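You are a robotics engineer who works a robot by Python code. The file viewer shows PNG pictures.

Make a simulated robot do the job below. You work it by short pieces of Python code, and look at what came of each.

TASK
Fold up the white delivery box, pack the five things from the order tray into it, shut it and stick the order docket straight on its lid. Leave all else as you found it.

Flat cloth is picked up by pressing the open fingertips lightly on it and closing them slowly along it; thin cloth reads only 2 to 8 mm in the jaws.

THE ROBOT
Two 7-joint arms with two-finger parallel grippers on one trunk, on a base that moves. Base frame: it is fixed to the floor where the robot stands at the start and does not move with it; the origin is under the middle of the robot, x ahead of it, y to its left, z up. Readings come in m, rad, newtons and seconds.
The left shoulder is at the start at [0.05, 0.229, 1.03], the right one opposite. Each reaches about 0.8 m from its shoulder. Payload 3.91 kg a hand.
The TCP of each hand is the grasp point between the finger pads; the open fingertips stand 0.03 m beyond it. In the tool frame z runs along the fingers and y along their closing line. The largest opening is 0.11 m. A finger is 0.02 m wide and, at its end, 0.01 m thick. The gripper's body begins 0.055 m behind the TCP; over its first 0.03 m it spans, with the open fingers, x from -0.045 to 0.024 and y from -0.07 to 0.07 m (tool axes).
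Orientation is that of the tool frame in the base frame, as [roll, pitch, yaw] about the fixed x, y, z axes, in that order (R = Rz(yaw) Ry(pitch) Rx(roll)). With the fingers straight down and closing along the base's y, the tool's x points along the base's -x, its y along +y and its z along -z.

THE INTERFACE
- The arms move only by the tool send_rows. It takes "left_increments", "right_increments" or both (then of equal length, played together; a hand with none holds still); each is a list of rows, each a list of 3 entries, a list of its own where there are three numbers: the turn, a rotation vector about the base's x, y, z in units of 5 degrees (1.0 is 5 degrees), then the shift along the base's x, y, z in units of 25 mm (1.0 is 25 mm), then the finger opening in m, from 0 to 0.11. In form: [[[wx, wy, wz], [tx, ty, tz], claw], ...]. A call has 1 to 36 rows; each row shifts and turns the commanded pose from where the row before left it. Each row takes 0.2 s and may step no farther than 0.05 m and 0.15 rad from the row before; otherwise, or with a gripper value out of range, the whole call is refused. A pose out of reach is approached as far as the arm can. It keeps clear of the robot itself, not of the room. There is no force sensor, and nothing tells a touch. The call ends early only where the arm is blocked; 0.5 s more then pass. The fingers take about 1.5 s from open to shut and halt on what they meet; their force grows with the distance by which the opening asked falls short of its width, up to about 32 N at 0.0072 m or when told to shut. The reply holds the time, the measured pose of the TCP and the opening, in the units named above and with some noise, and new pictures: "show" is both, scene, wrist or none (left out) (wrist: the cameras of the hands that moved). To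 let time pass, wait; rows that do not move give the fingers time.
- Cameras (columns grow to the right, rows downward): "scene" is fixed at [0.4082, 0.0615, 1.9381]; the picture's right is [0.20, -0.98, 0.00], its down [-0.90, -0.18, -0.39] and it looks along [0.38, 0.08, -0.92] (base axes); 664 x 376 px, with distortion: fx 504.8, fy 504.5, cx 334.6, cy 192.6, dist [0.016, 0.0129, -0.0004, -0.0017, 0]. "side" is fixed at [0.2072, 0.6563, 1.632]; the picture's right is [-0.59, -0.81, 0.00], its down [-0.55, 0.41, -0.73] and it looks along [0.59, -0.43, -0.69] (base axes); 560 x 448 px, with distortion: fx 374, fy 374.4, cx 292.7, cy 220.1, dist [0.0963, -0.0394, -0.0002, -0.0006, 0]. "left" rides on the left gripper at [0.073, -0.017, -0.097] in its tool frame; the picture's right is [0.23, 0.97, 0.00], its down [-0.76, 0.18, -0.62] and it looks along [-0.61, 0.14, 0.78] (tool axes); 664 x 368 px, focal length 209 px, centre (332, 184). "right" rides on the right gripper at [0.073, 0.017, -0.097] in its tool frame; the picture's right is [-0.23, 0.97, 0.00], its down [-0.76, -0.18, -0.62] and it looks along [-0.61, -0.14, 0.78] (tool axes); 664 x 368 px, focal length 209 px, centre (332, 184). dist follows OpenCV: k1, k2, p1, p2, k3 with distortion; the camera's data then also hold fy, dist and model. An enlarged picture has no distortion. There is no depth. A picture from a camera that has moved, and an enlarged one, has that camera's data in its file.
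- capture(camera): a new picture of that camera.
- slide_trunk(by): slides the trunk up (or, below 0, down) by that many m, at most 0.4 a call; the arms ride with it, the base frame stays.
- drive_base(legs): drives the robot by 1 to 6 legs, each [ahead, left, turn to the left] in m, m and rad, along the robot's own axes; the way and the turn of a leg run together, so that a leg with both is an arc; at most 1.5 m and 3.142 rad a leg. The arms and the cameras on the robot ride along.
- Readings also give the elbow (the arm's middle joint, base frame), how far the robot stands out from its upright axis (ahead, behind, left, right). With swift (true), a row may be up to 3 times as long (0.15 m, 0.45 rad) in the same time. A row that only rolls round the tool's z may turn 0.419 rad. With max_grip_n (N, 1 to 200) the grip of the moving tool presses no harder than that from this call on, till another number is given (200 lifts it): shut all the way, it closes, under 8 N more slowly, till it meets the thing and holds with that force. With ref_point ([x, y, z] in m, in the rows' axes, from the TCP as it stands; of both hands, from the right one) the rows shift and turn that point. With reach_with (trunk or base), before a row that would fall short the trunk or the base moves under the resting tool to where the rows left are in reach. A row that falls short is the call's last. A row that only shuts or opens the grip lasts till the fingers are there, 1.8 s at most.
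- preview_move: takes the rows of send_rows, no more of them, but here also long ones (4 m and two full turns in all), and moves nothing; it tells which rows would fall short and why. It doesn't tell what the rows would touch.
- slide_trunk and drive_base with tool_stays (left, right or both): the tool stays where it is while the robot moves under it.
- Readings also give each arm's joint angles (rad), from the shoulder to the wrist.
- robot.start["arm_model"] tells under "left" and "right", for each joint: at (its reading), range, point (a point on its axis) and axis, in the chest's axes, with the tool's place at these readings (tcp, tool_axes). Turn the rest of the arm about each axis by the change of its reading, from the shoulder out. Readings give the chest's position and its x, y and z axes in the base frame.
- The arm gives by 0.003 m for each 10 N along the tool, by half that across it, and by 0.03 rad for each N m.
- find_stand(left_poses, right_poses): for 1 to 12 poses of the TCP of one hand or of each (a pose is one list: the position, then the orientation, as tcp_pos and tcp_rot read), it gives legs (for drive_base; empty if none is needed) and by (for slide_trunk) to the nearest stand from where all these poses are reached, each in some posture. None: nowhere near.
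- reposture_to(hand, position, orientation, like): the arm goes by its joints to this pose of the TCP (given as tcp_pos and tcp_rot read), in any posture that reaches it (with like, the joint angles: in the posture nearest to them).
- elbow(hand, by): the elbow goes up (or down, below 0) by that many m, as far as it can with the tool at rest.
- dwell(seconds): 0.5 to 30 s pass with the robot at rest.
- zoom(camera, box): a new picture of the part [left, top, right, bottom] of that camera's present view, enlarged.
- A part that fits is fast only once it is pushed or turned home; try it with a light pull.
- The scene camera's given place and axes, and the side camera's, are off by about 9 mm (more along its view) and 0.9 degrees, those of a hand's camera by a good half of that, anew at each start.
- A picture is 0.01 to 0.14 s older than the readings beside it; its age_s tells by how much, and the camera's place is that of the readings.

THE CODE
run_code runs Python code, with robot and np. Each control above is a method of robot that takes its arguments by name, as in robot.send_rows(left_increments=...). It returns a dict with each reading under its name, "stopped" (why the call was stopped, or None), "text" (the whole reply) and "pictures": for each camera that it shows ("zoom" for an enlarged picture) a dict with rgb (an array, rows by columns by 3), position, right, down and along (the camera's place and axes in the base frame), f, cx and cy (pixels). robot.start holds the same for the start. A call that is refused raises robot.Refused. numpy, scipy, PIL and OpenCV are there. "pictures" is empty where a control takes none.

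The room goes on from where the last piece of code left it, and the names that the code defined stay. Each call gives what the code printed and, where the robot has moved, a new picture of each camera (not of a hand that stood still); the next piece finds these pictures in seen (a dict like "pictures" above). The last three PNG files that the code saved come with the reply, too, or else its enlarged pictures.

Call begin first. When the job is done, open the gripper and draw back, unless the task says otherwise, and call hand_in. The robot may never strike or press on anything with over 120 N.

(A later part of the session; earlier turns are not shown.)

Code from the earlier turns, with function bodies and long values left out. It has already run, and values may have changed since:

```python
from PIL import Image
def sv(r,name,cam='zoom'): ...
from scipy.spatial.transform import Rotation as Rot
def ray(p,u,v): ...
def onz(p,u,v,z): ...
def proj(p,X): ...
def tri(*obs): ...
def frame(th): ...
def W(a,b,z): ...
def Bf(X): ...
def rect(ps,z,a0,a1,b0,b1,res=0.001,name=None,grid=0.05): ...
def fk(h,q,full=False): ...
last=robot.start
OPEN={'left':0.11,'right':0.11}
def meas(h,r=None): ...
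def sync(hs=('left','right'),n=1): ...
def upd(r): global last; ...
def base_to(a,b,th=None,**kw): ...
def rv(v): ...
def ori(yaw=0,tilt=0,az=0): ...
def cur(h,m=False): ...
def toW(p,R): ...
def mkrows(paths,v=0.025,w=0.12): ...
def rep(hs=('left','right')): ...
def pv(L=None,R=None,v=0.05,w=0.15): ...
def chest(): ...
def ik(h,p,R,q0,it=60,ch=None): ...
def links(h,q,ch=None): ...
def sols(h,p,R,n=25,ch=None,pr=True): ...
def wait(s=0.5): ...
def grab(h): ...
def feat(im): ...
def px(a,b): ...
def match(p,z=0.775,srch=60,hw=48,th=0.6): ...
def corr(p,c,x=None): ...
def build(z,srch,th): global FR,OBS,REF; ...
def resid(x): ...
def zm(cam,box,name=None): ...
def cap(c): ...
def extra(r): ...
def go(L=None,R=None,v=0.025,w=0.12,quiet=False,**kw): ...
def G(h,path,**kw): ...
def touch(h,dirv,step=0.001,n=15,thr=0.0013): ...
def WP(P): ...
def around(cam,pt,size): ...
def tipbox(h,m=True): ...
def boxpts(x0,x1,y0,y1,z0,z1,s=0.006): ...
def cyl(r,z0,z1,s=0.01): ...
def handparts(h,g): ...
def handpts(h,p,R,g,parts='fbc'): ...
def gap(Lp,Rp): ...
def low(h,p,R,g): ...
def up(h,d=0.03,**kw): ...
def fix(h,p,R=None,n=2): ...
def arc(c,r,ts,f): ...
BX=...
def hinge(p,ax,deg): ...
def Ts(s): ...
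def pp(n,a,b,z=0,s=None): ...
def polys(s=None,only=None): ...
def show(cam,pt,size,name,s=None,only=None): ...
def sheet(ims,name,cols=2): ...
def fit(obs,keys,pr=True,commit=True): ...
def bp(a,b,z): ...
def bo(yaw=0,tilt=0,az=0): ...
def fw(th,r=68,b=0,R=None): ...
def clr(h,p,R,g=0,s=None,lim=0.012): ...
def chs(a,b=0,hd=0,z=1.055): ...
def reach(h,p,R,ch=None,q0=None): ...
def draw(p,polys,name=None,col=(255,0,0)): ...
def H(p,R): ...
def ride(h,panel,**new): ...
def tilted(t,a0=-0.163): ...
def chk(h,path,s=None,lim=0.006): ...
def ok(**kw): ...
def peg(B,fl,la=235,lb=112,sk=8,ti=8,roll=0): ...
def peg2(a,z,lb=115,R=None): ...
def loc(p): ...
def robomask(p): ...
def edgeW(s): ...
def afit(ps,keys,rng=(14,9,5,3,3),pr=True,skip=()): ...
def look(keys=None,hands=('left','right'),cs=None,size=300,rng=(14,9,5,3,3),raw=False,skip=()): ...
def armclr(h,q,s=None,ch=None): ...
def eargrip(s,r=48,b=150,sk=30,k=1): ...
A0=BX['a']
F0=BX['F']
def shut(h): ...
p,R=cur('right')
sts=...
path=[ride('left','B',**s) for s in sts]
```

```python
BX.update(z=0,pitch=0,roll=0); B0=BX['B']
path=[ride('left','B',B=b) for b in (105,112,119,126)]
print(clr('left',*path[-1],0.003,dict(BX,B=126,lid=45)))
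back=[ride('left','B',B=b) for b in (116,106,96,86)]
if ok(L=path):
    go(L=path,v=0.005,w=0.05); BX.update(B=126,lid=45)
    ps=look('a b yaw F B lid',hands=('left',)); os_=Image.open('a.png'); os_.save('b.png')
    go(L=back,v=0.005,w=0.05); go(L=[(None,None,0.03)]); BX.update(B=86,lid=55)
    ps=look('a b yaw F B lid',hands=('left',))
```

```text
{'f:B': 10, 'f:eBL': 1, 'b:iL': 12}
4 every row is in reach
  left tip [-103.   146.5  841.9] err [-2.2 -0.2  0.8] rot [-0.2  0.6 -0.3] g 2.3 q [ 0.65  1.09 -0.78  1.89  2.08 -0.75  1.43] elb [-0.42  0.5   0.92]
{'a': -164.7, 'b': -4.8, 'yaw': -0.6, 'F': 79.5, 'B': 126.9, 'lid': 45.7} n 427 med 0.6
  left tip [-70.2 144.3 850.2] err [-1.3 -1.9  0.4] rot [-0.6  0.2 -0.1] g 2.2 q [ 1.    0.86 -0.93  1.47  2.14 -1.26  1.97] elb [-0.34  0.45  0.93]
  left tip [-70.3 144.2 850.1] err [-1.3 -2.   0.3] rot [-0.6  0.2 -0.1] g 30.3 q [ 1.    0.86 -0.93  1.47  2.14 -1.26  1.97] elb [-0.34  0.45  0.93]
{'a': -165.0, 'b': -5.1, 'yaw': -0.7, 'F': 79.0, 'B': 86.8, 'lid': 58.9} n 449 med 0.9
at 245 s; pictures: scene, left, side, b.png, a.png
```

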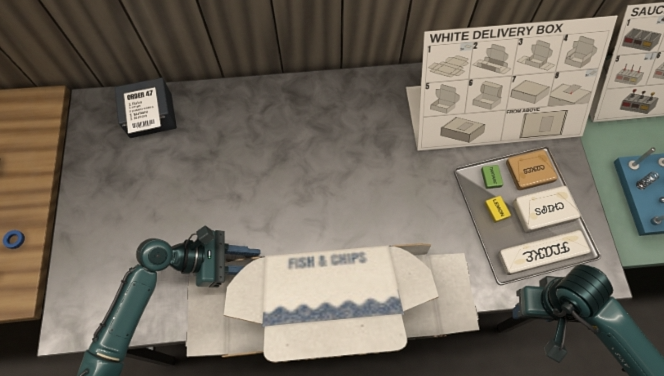

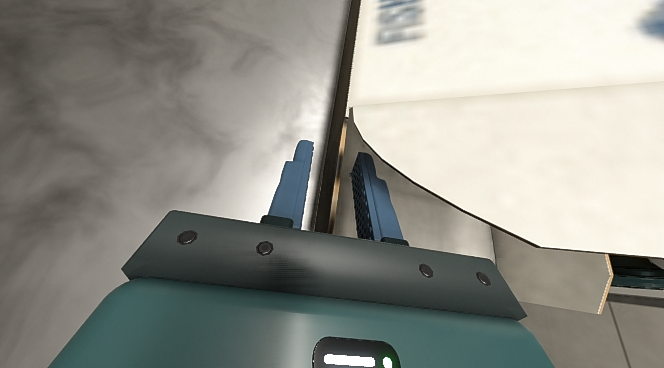

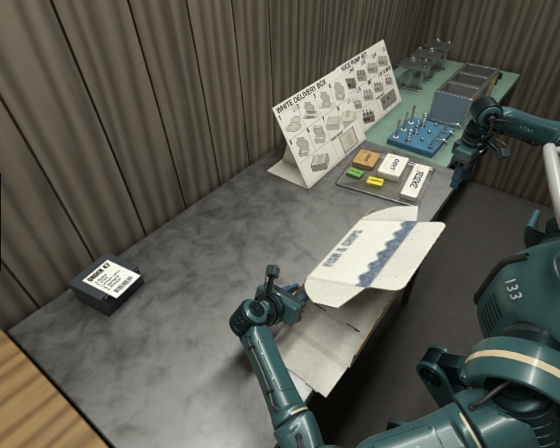

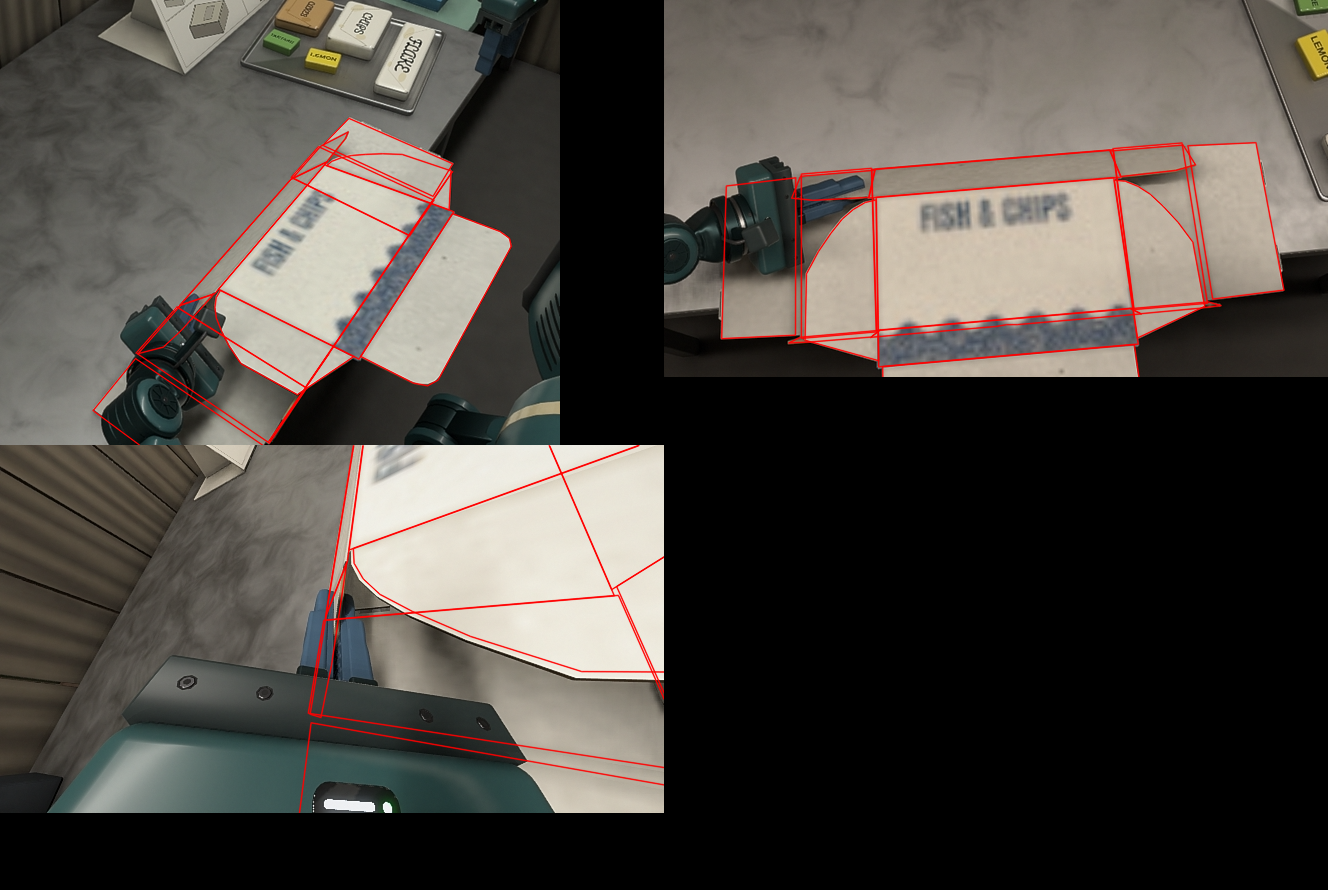

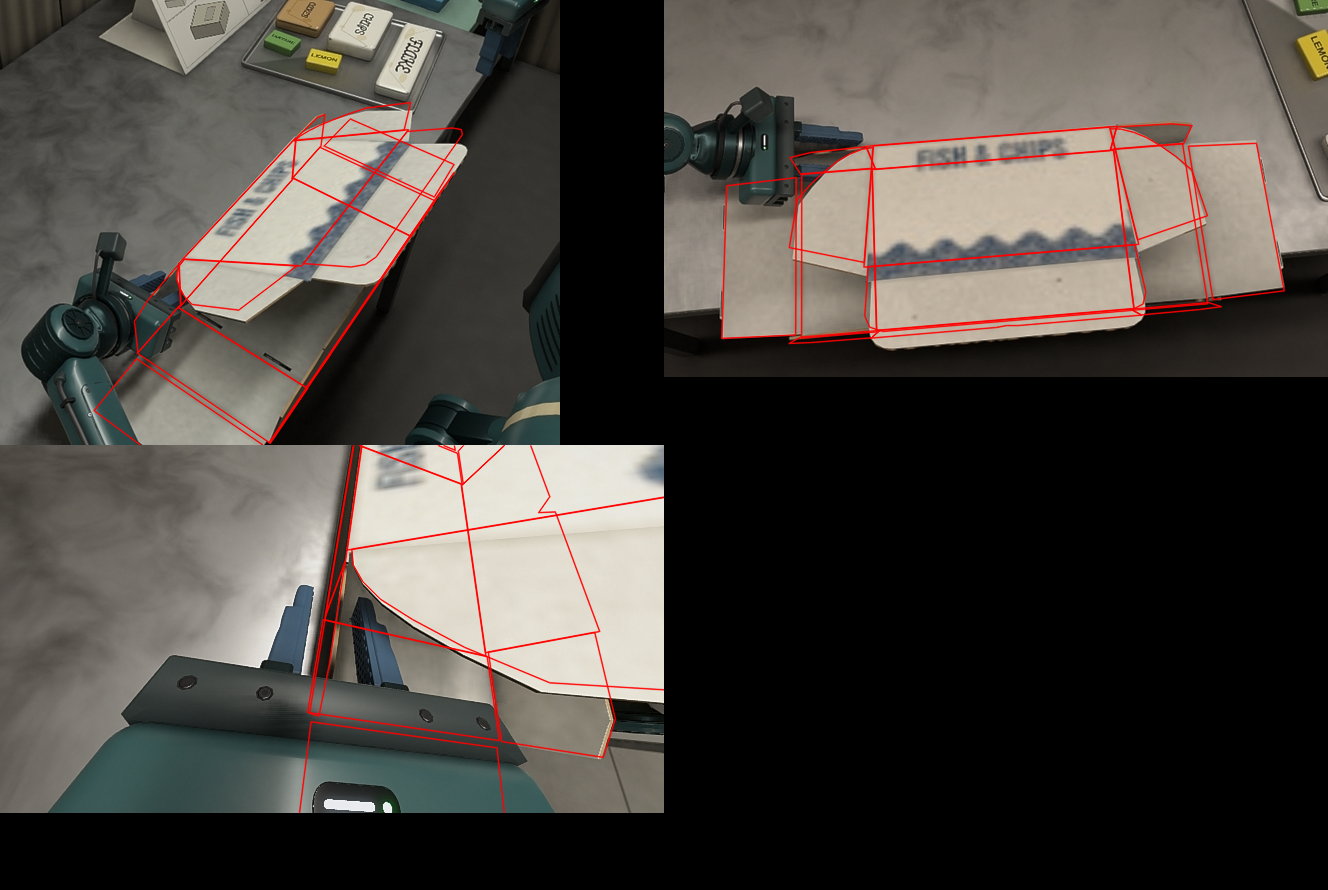

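```python
BX.update(lid=63); ps=look('a b yaw F B lid',hands=('left',))
g=eargrip(BX,43,166,42)
print(clr('left',*g,0.03),clr('left',*eargrip(dict(BX,B=139),43,166,42),0.003,dict(BX,B=139,lid=30)))
go(L=[eargrip(BX,48,166,32),g],v=0.008,w=0.06); fix('left',*g); shut('left')
path=[ride('left','B',B=b) for b in (97,107,117,125,132,138)]
back=[ride('left','B',B=b) for b in (128,118,108,98)]
if ok(L=path):
    go(L=path,v=0.005,w=0.05); BX.update(B=138,lid=30,F=75)
    ps=look('a b yaw F B lid',hands=('left',)); Image.open('a.png').save('b.png')
    go(L=back,v=0.005,w=0.05); go(L=[(None,None,0.03)]); BX.update(B=98,lid=55)
    ps=look('a b yaw F B lid',hands=('left',))
```

```text
{'a': -163.6, 'b': -5.4, 'yaw': -0.3, 'F': 83.7, 'B': 87.3, 'lid': 64.1} n 510 med 0.5
{'b:wL': 10} {'f:eBL': 2, 'b:iL': 1, 'low': 1}
  left tip [-69.3 159.6 844.2] err [ 0.4 -0.4 -0.4] rot [-0.2 -0.1  0. ] g 30.3 q [ 1.1   0.86 -1.    1.48  2.   -1.35  2.08] elb [-0.33  0.46  0.95]
left grip 2.4
9 every row is in reach
  left tip [-105.5  157.6  833.2] err [-0.8 -3.5  2.7] rot [-0.2  0.8 -0.3] g 2.4 q [ 0.71  1.23 -0.92  2.08  1.72 -0.49  1.65] elb [-0.44  0.52  0.95]
{'a': -164.4, 'b': -6.7, 'yaw': -0.0, 'F': 72.6, 'B': 136.2, 'lid': 33.9} n 443 med 0.6
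  left tip [-79.  160.4 845.8] err [-0.5 -0.6  0.8] rot [-0.4  0.1 -0.2] g 2.3 q [ 1.05  0.96 -0.99  1.66  1.96 -1.19  2.01] elb [-0.36  0.47  0.95]
  left tip [-79.1 160.5 845.7] err [-0.6 -0.5  0.7] rot [-0.4  0.1 -0.2] g 30.2 q [ 1.05  0.96 -0.99  1.66  1.96 -1.19  2.01] elb [-0.36  0.47  0.95]
{'a': -165.3, 'b': -5.2, 'yaw': -0.3, 'F': 82.0, 'B': 98.1, 'lid': 57.7} n 503 med 0.6
at 258 s; pictures: scene, left, side, b.png, a.png
```

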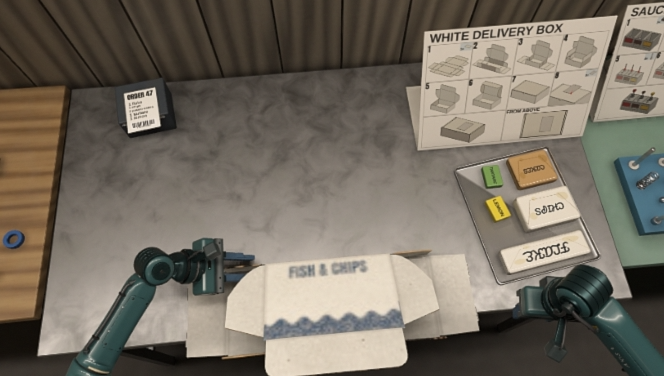

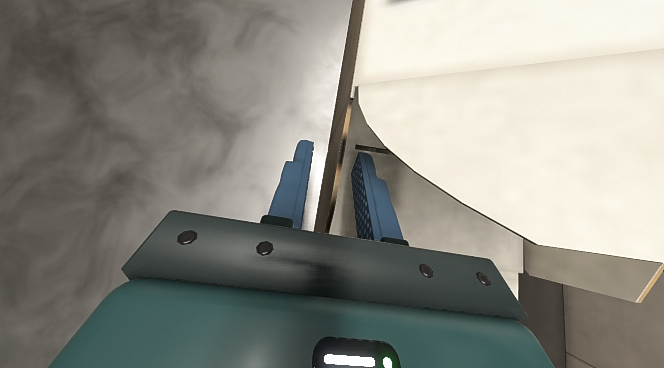

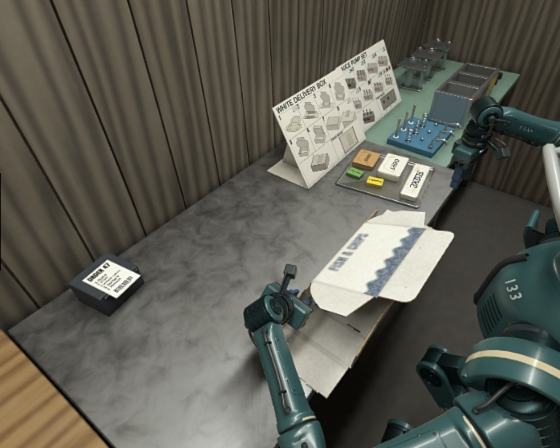

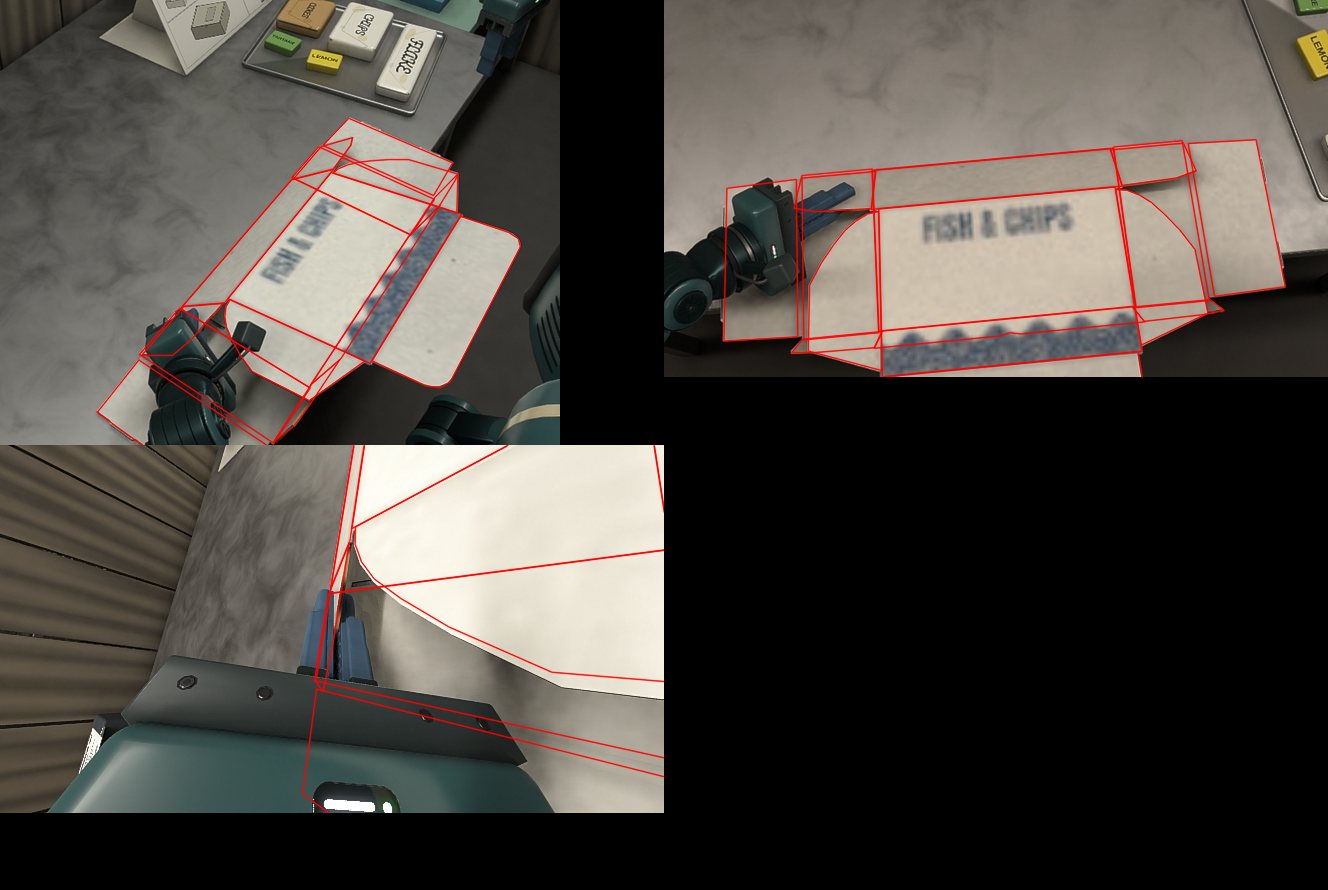

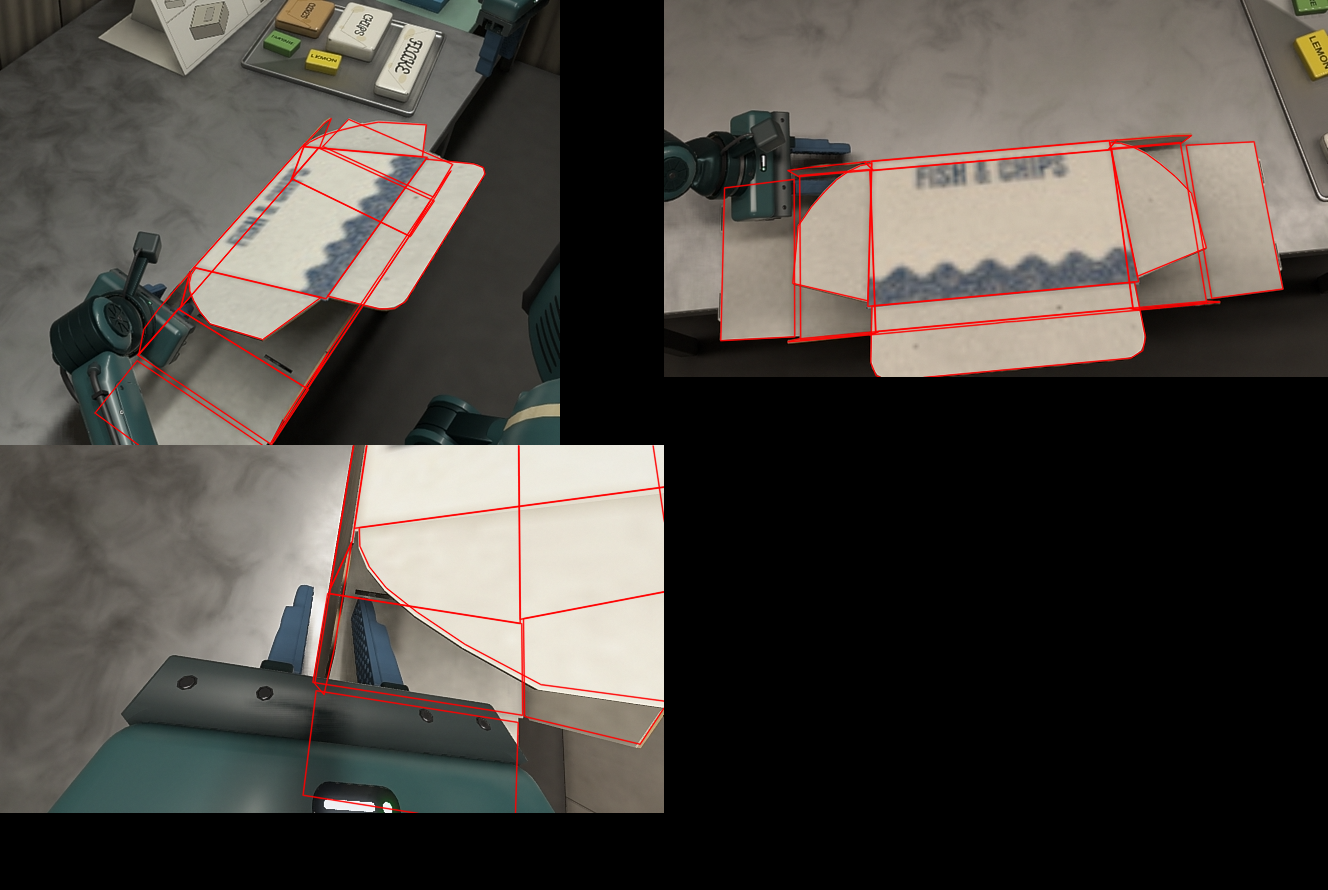

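```python
g=eargrip(BX,56,158,12); path=[eargrip(BX,50,164,28),g]
chk('left',path); go(L=path,v=0.008,w=0.08); fix('left',*g); shut('left')
go(L=[ride('left','B',B=90)],v=0.004,w=0.04); BX.update(B=90)
def lidpeg(lid,la=310,lb=-112,sk=18,off=0.0,tilt=88):
    T=Ts(dict(BX,lid=lid))['lid']; C=(T@[la/1000,lb/1000,0.0013+off,1])[:3]; n=T[:3,2]
    R=bo(-90-sk,tilt,90-sk); ext=0.01*(abs(n@R[:,0])+abs(n@R[:,1]))
    return (C+n*ext,R)
L0=BX['lid']
path=[lidpeg(L0,lb=-260,off=0.02,sk=25,tilt=70)+(0.0,),lidpeg(L0,off=0.015)]+[lidpeg(l) for l in (50,35,20,5,-10,-25,-38)]
chk('right',path[:2]); q=np.array(last['right_joint angles'])
for p,l in zip(path[1:],(L0,50,35,20,5,-10,-25,-38)):
    s=dict(BX,lid=l); rr=reach('right',*p[:2],q0=q); q=rr[1]; print(l,np.round(p[0],3),clr('right',*p[:2],0,s,0.008),clr('left',*cur('left'),0.003,s,0.008),rr)
ok(R=path)
```

```text
chk 6 []
  left tip [-83.1 151.6 857.8] err [-1.8 -0.8  0.7] rot [-0.2 -0.  -0.1] g 30.2 q [ 0.77  0.88 -0.77  1.47  2.41 -1.2   1.58] elb [-0.38  0.46  0.89]
left grip 2.6
  left tip [-73.3 153.3 859.1] err [-0.9 -0.6  2.3] rot [-0.6 -0.1 -0.3] g 2.4 q [ 0.82  0.84 -0.8   1.38  2.42 -1.26  1.7 ] elb [-0.36  0.45  0.89]
  chk 26 [(25, {'b:wR': 1})]
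57.65164242291656 [-0.207 -0.117  0.932] {'b:wR': 1} {'f:eBL': 0} ('e 0 m 0.22', array([ 1.63,  1.44, -2.01,  2.29,  0.31,  0.45, -2.19]), array([-0.47, -0.53,  1.03]))
50 [-0.19  -0.117  0.96 ] {'f:lid': 2, 'f:wR': 2, 'b:wR': 1} {'f:eBL': 0} ('e 0 m 0.25', array([ 1.73,  1.42, -1.99,  2.26,  0.25,  0.44, -2.02]), array([-0.47, -0.53,  1.04]))
35 [-0.166 -0.117  0.987] {'f:lid': 2, 'f:wR': 4, 'b:wR': 1} {'f:eBL': 0} ('e 0 m 0.32', array([ 1.81,  1.37, -1.98,  2.19,  0.21,  0.45, -1.88]), array([-0.45, -0.53,  1.05]))
20 [-0.135 -0.117  1.008] {'f:lid': 2, 'f:wR': 5, 'b:wR': 1} {'f:eBL': 0} ('e 0 m 0.43', array([ 1.86,  1.29, -1.96,  2.09,  0.21,  0.48, -1.8 ]), array([-0.43, -0.52,  1.06]))
5 [-0.099 -0.118  1.019] {'f:lid': 2, 'f:wR': 5, 'b:wR': 1} {'f:eBL': 0} ('e 0 m 0.57', array([ 1.87,  1.19, -1.95,  1.95,  0.22,  0.53, -1.77]), array([-0.4 , -0.51,  1.07]))
-10 [-0.063 -0.118  1.021] {'f:lid': 1, 'f:wR': 6, 'b:wR': 0} {'f:eBL': 0} ('e 0 m 0.63', array([ 1.84,  1.1 , -1.93,  1.8 ,  0.25,  0.59, -1.78]), array([-0.38, -0.5 ,  1.07]))
-25 [-0.03  -0.118  1.014] {'f:lid': 1, 'f:wR': 5, 'b:wR': 0} {'f:eBL': 0} ('e 0 m 0.65', array([ 1.8 ,  1.01, -1.92,  1.65,  0.27,  0.65, -1.8 ]), array([-0.35, -0.48,  1.07]))
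-38 [-0.002 -0.118  1.001] {'f:lid': 1, 'f:wR': 5, 'b:wR': 2} {'f:eBL': 0} ('e 0 m 0.66', array([ 1.75,  0.93, -1.91,  1.52,  0.29,  0.71, -1.82]), array([-0.33, -0.47,  1.06]))
25 every row is in reach
at 264 s; pictures: scene, left, side
```

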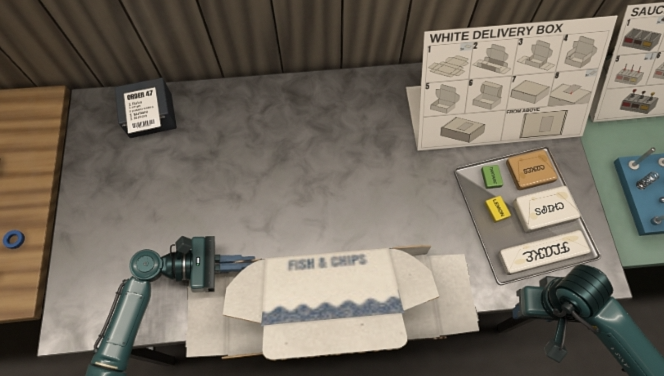

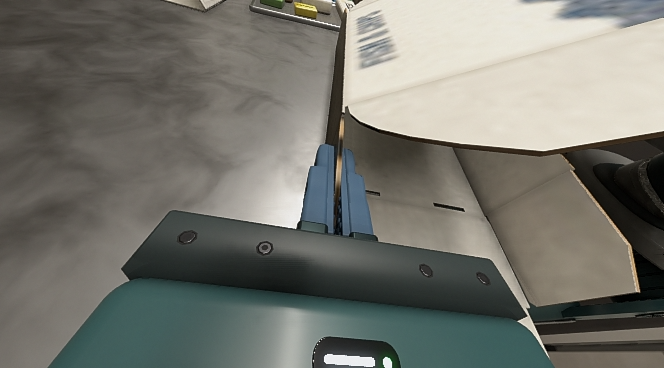

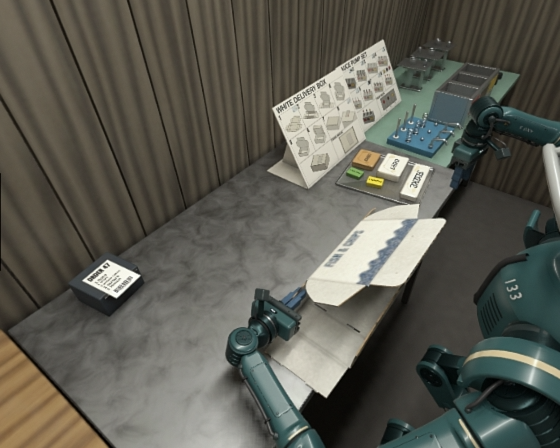

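```python
kw=dict(lb=-130,sk=4,la=305)
path=[lidpeg(L0,la=305,lb=-250,off=0.02,sk=20,tilt=75)+(0.0,),lidpeg(L0,off=0.015,**kw)]+[lidpeg(l,**kw) for l in (50,35,20,5,-10,-25,-38)]
chk('right',path[:2])
for p,l in zip(path[1:],(L0,50,35,20,5,-10,-25,-38)): print(l,clr('right',*p[:2],0,dict(BX,lid=l),0.006),end='; ')
if ok(R=path):
    go(R=path[:1],w=0.15); go(R=path[1:],v=0.015)
    BX.update(lid=-38); ps=look('a b yaw F B lid wR',hands=('left',)); Image.open('a.png').save('b.png')
    go(R=[lidpeg(l,**kw) for l in (-25,-10,5)]+[lidpeg(10,la=305,lb=-240,sk=15,tilt=80)],v=0.015)
    BX.update(lid=-15,wR=0); ps=look('a b yaw F B lid wR wL tuck',hands=('left','right'))
```

```text
chk 25 []
57.65164242291656 {}; 50 {'f:lid': 2, 'f:wR': 0}; 35 {'f:lid': 2, 'f:wR': 1}; 20 {'f:lid': 1, 'f:wR': 0}; 5 {'f:lid': 1, 'f:wR': 1}; -10 {'f:lid': 2, 'f:wR': 0}; -25 {'f:lid': 2, 'f:wR': 1}; -38 {'f:lid': 2, 'f:wR': 1}; 24 every row is in reach
  right tip [-207.1 -254.7  926.2] err [-1.2  0.3  1.4] rot [ 0.4  0.2 -0.3] g 0.0 q [ 1.85  1.76 -1.97  2.09 -0.37  0.88 -1.46] elb [-0.57 -0.54  1.01]
  right tip [  -7.7 -135.1  997.2] err [-1.9  1.   0.1] rot [-0.1 -0.  -0. ] g 0.0 q [ 1.77  0.81 -1.97  1.22  0.27  1.14 -1.77] elb [-0.31 -0.44  1.06]
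{'a': -164.8, 'b': -15.0, 'yaw': 2.7, 'F': 76.1, 'B': 84.5, 'lid': -25.8, 'wR': 405.8} n 193 med 0.8
  right tip [ -78.5 -251.  1013.7] err [-1.3  0.2 -0.3] rot [ 0.1 -0.2 -0.2] g 0.0 q [ 2.01  1.24 -2.08  1.52 -0.01  1.11 -1.58] elb [-0.42 -0.51  1.07]
{'a': -170.9, 'b': -17.2, 'yaw': 4.0, 'F': 81.7, 'B': 76.8, 'lid': -8.2, 'wR': 8.0, 'wL': -5.8, 'tuck': 7.7} n 392 med 0.9
at 277 s; pictures: scene, right, side, b.png, a.png
```

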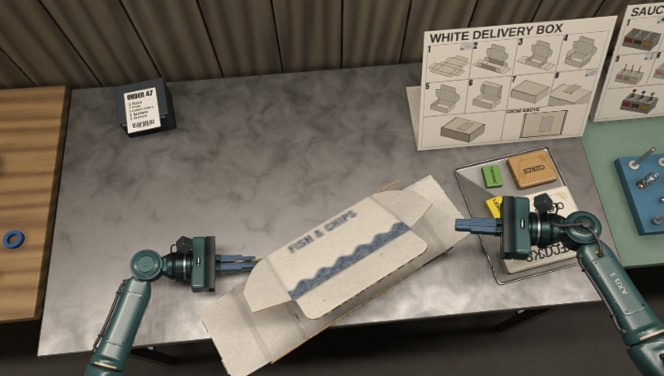

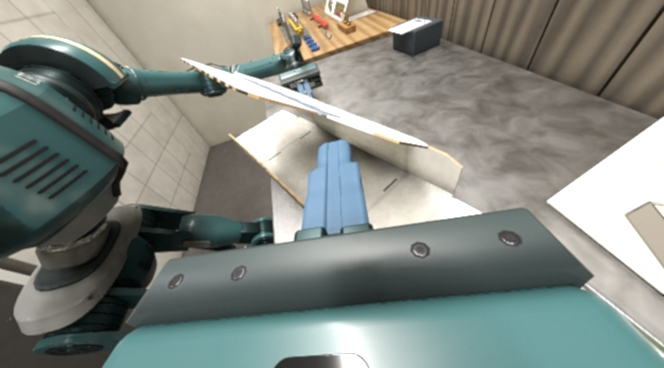

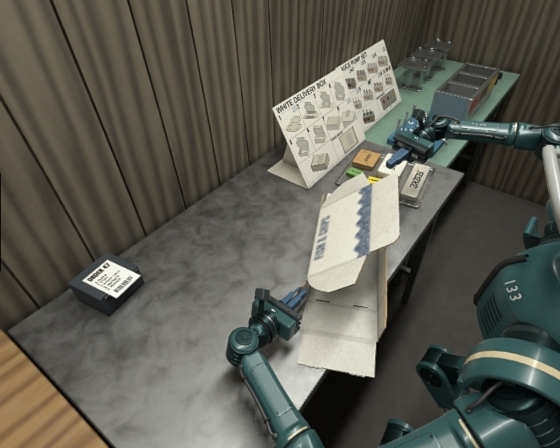

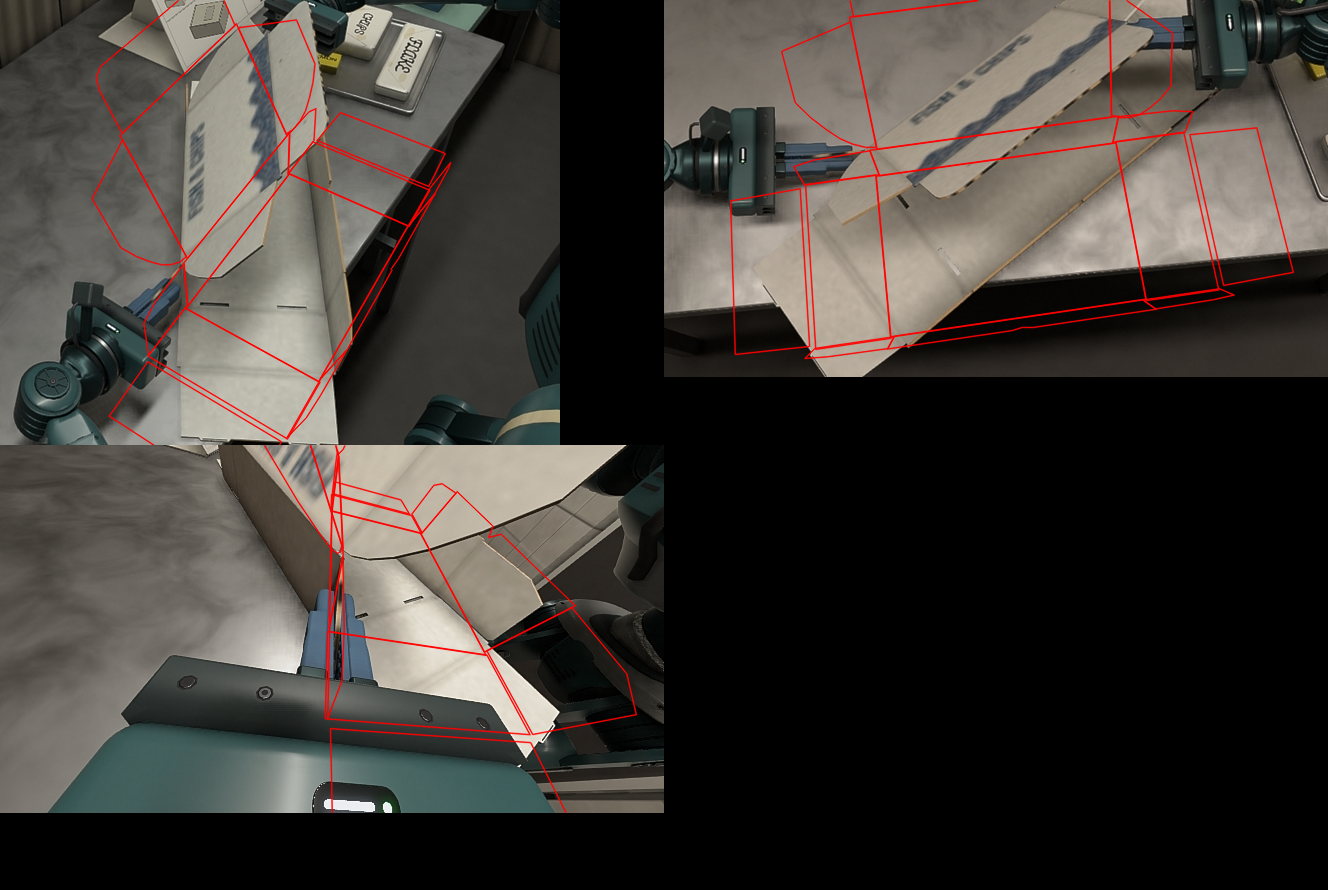

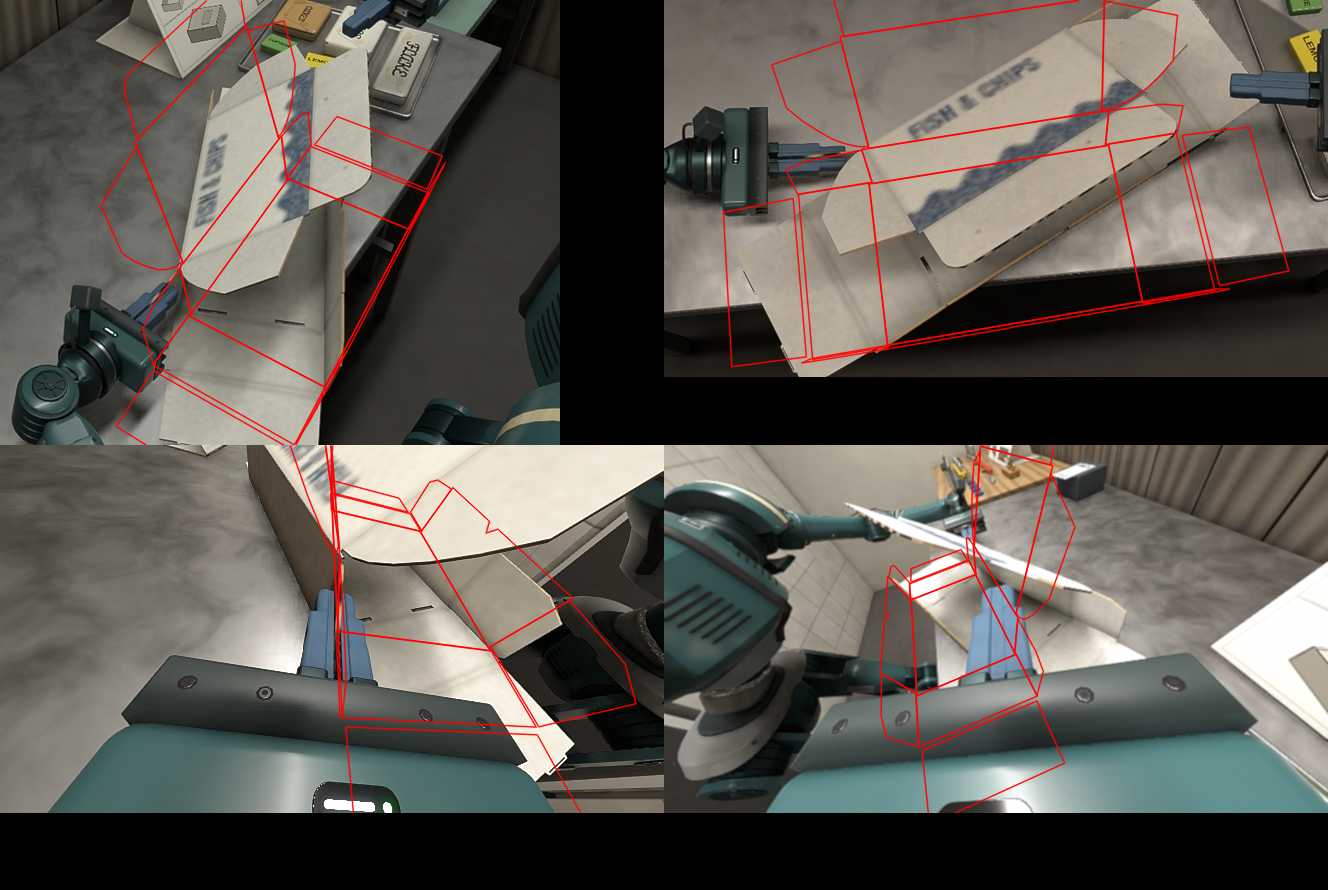

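```python
go(L=[(None,None,0.05)]); p,R=cur('left'); go(L=[(p-R[:,2]*0.11+[0,0,0.03],)],v=0.015)
th=np.radians(24); piv=np.array([-0.074,0.134]); c=piv-frame(th)[:2,:2]@[0.091,0.139]
BX.update(a=c[0],b=c[1],yaw=24,F=82,B=90,lid=42,wR=0,wL=0,tuck=0,eBL=-10)
ps=look('a b yaw F B lid eBL',rng=(25,18,12,8,5,3))
```

```text
left tip [-73.7 153.4 857.8] err [-1.3 -0.5  1. ] rot [-0.6  0.2  0.1] g 50.0 q [ 0.84  0.86 -0.83  1.39  2.44 -1.24  1.7 ] elb [-0.36  0.46  0.9 ]
  left tip [-73.1 260.2 911.7] err [-1.3 -1.1  1.4] rot [-0.5  0.2  0.1] g 50.0 q [ 0.92  0.97 -0.74  1.21  2.51 -1.53  1.7 ] elb [-0.37  0.48  0.93]
{'a': -92.2, 'b': -31.8, 'yaw': 26.3, 'F': 81.9, 'B': 97.3, 'lid': 37.6, 'eBL': -15.8} n 746 med 0.7
at 280 s; pictures: scene, left, side, a.png
```

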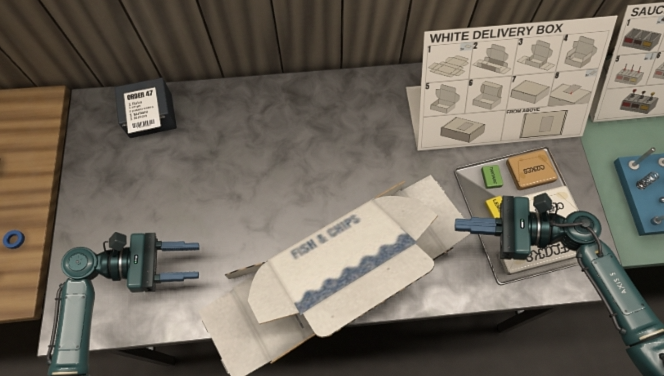

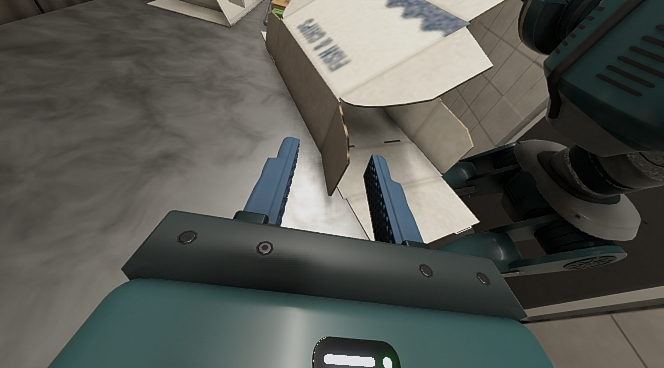

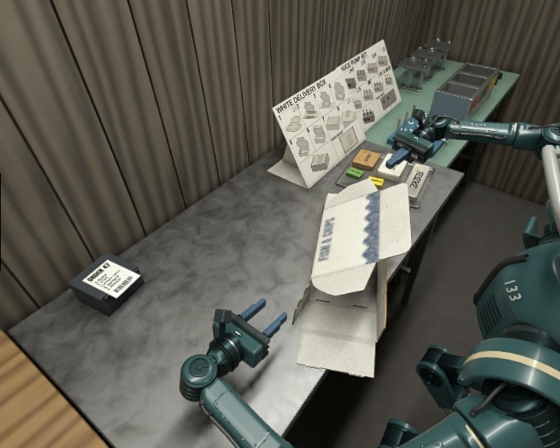

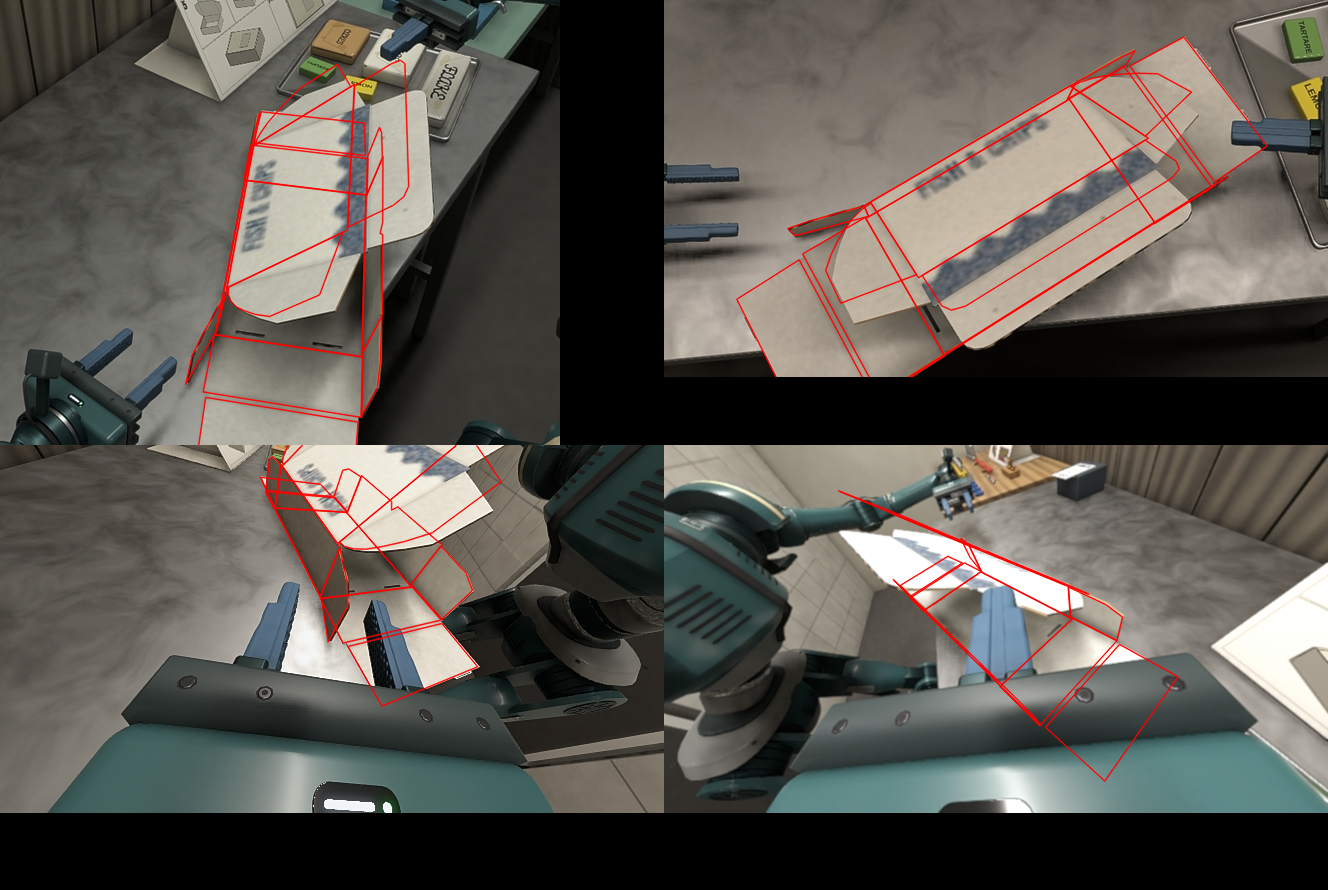

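```python
BX.update(lid=52); ps=look('a b yaw F B lid eBL')
Rh=bo(-90,25,90)
path=[(bp(0,-330,150),bo(-90,40,90),0.11),(bp(0,-283,60),Rh),(bp(0,-283,12),Rh)]
chk('right',path,lim=0.012)
if ok(R=path):
    go(R=path,w=0.15); go(R=[(bp(0,-283,0.5),)],v=0.004)
def lidpegL(lid,la=305,lb=128,sk=4,off=0.0,tilt=88):
    T=Ts(dict(BX,lid=lid))['lid']; C=(T@[la/1000,lb/1000,0.0013+off,1])[:3]; n=T[:3,2]
    R=bo(90+sk,tilt,-90+sk); ext=0.01*(abs(n@R[:,0])+abs(n@R[:,1]))
    return (C+n*ext,R)
L0=BX['lid']
pathL=[(bp(-10,290,140),bo(90,70,-90),0.0),lidpegL(L0,lb=250,off=0.02,tilt=80),lidpegL(L0,off=0.015)]+[lidpegL(l) for l in (45,30,15,0,-15,-30,-45,-55)]
chk('left',pathL[:3]); ok(L=pathL)
```

```text
{'a': -91.9, 'b': -32.4, 'yaw': 26.2, 'F': 81.9, 'B': 96.5, 'lid': 50.9, 'eBL': -15.3} n 908 med 0.6
  chk 18 [(17, {'f:iR': 7})]
11 right hand would fall short: row 5, 6, 7 (row 5: joint 6 at its end (1 is at the shoulder); short by 0.022 m and 0.122 rad; no clear posture reaches the last pose from here; it does with the base 0.1 m ahead and 0.0 to the left; it does with the tool turned by [0.332, -0.349, -0.227] rad about the base axes; with reach_with the robot looks for a place from which the rows are in reach)
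  chk 19 []
17 left hand would fall short: row 7, 9 (row 7: joint 4, 5 at its end (1 is at the shoulder); short by 0.042 m and 0.052 rad; another posture of the arm reaches the last pose; with reach_with the robot looks for a place from which the rows are in reach)
at 280 s; pictures: scene, side, a.png
```

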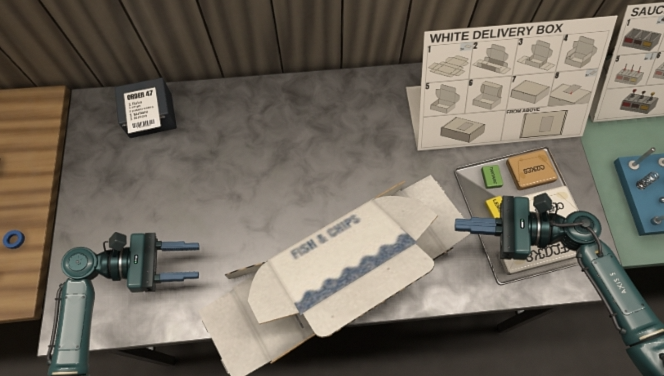

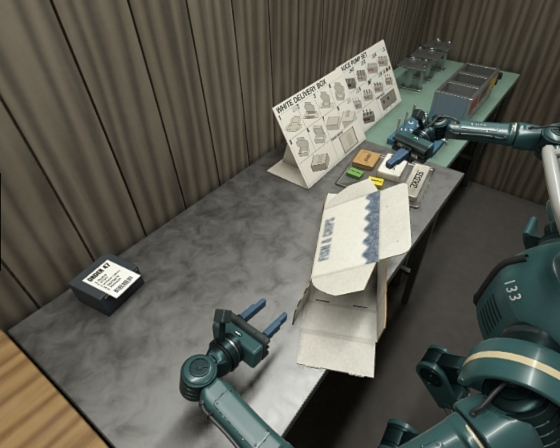

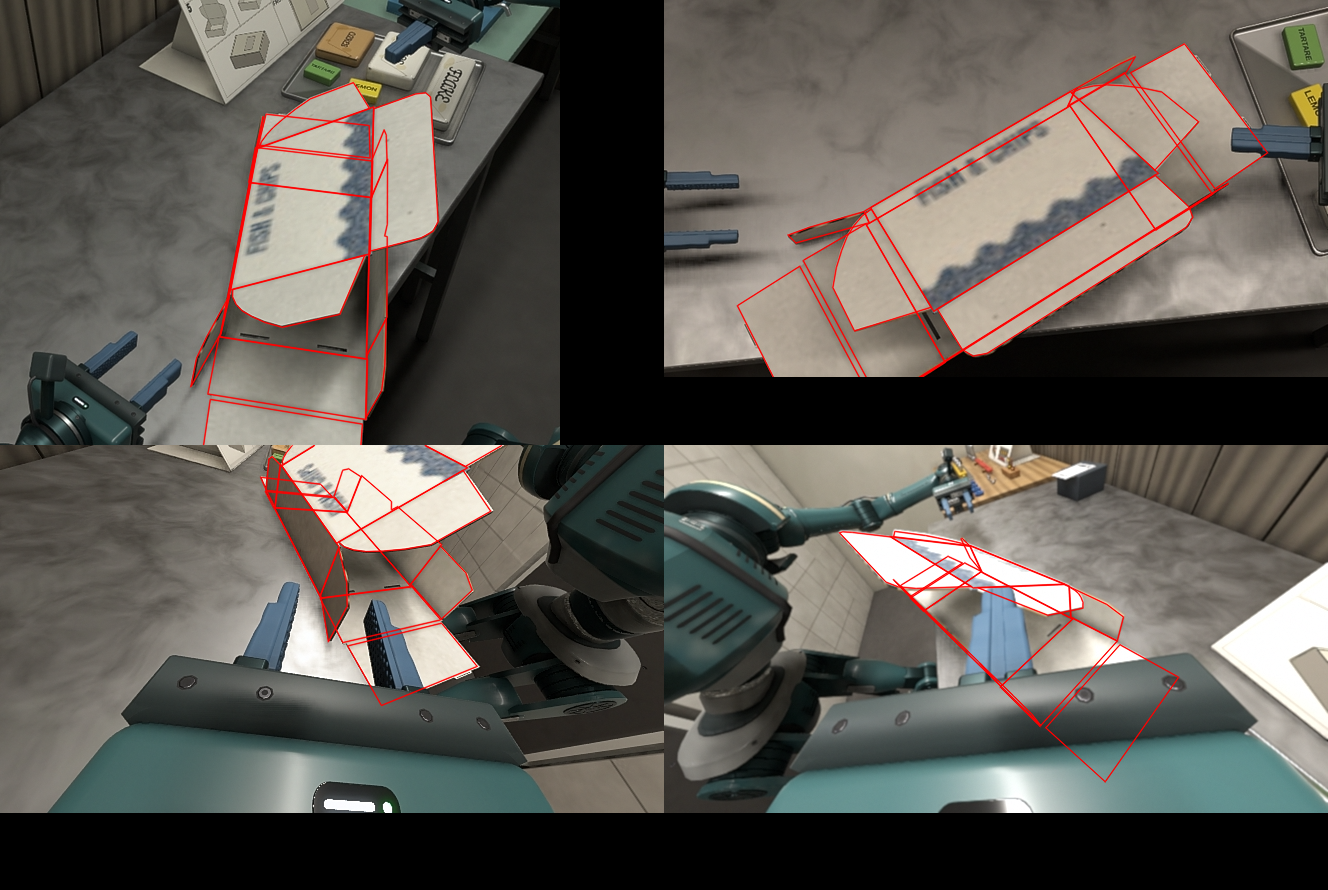

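```python
def repost(h,p,R,like):
    P,Rw=toW(p,R); r=upd(robot.reposture_to(hand=h,position=P.tolist(),orientation=Rot.from_matrix(Rw).as_euler('xyz').tolist(),like=[float(v) for v in like]))
    print(extra(r)); wait(); sync([h]); rep([h])
go(L=[([-0.1,0.32,0.98],None,0.0),([-0.2,0.42,1.08],ori(100,70,-70))],v=0.04,w=0.15)
q=np.array(last['left_joint angles']); q[4]-=np.pi; q[5]*=-1; q[6]-=np.pi
repost('left',[-0.2,0.42,1.08],ori(100,70,-70),q)
path=[([-0.08,-0.36,1.0],ori(-90,45,70),0.11),([-0.08,-0.40,0.95],ori(-120,0,0)),([-0.06,-0.40,0.93],ori(-180)),(bp(0,-320,110),bo(-270))]
path2=[(bp(0,-275,60),),(bp(0,-275,12),)]
chk('right',path+path2,lim=0.012)
if ok(R=path+path2):
    go(R=path,w=0.15,v=0.04); go(R=path2); go(R=[(bp(0,-275,-4),)],v=0.004)
```

```text
left tip [-200.7  419.1 1081.1] err [-0.7 -0.9  1.1] rot [-0.3 -0.  -0. ] g 0.0 q [ 0.94  1.73 -0.66  1.48  2.84 -1.53  1.73] elb [-0.55  0.54  1.07]
[]
  left tip [-199.6  421.5 1079.3] err [0. 0. 0.] rot [0. 0. 0.] g 0.0 q [ 0.94  1.73 -0.66  1.47 -0.3   1.53 -1.41] elb [-0.55  0.54  1.07]
  chk 40 [(39, {'f:iR': 11})]
30 every row is in reach
  right tip [  48.2 -320.4  910.9] err [-1.5 -1.   0.4] rot [ 0.1  0.2 -0.5] g 109.8 q [ 1.9   0.4  -2.14  0.6  -1.04  1.6   1.23] elb [-0.25 -0.33  1.11]
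  right tip [  28.9 -278.2  812.2] err [-0.9  0.9 -0.3] rot [ 0.1  0.  -0.1] g 109.8 q [ 1.82  0.49 -2.15  0.95 -1.11  1.35  1.45] elb [-0.25 -0.36  1.09]
  right tip [  27.6 -278.9  803.1] err [-2.2  0.2  6.6] rot [ 0.  -0.  -0.1] g 110.0 q [ 1.8   0.49 -2.15  0.94 -1.12  1.33  1.45] elb [-0.26 -0.36  1.08]
at 297 s; pictures: scene, right, left, side
```

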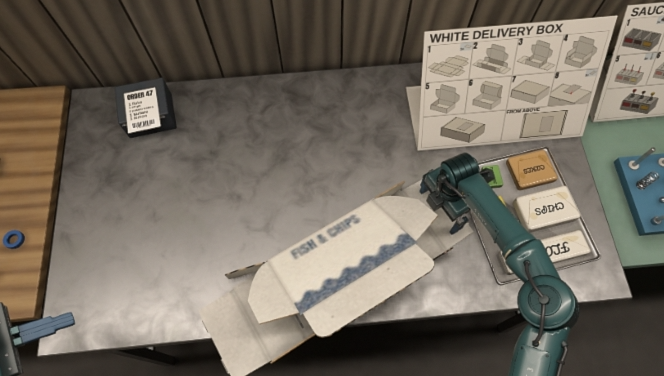

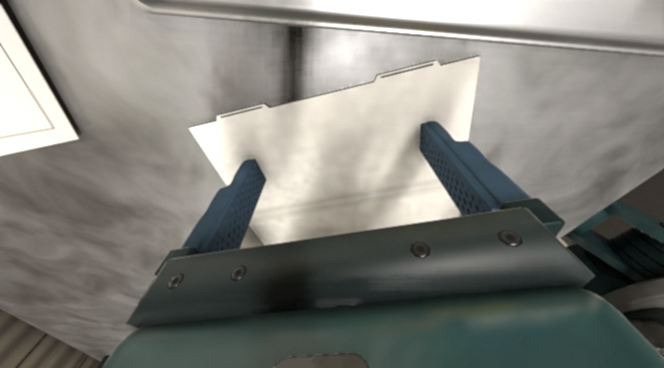

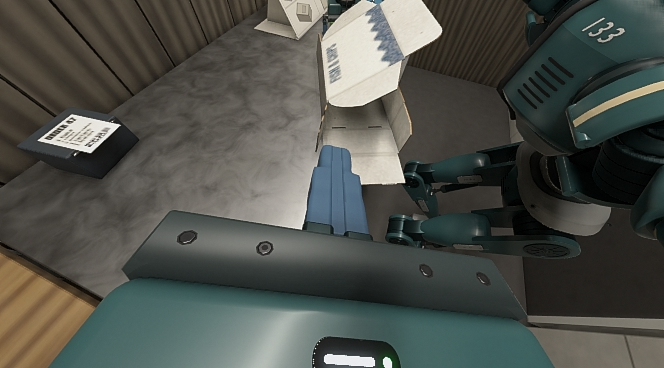

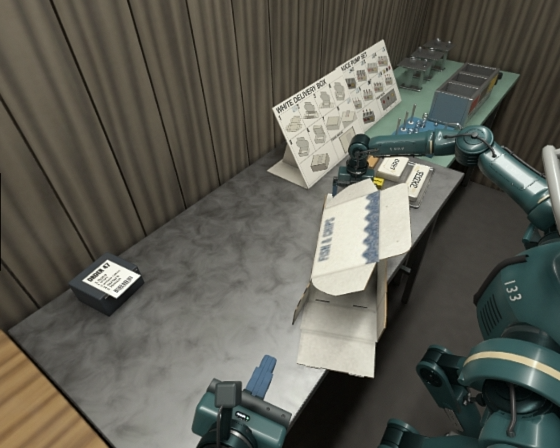

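```python
kw=dict(sk=-4,lb=130,la=320)
pathL=[lidpegL(L0,la=310,lb=260,off=0.02,tilt=78,sk=-10),lidpegL(L0,off=0.015,**kw)]+[lidpegL(l,**kw) for l in (42,30,15,0,-15,-30)]
chk('left',pathL[:2])
if ok(L=pathL):
    go(L=pathL[:1],w=0.15,v=0.03); go(L=pathL[1:],v=0.015)
    BX.update(B=70,lid=15); ps=look('a b yaw B lid',rng=(30,20,12,8,5,3))
```

```text
chk 22 []
15 every row is in reach
  left tip [-254.2  175.2  927.6] err [-0.3 -2.3 -0. ] rot [ 0.1  0.1 -0.1] g 0.0 q [ 0.87  1.76 -1.18  2.36 -0.08  0.63 -1.77] elb [-0.56  0.54  1.06]
  left tip [ -36.9  137.9 1025.4] err [-1.4 -2.4  1.7] rot [ 0.1  0.  -0.4] g 0.0 q [ 1.45  1.11 -1.41  1.73 -0.21  0.58 -1.4 ] elb [-0.37  0.5   1.02]
{'a': -91.7, 'b': -31.3, 'yaw': 26.2, 'B': 54.1, 'lid': 35.5} n 670 med 0.6
at 305 s; pictures: scene, left, side, a.png
```

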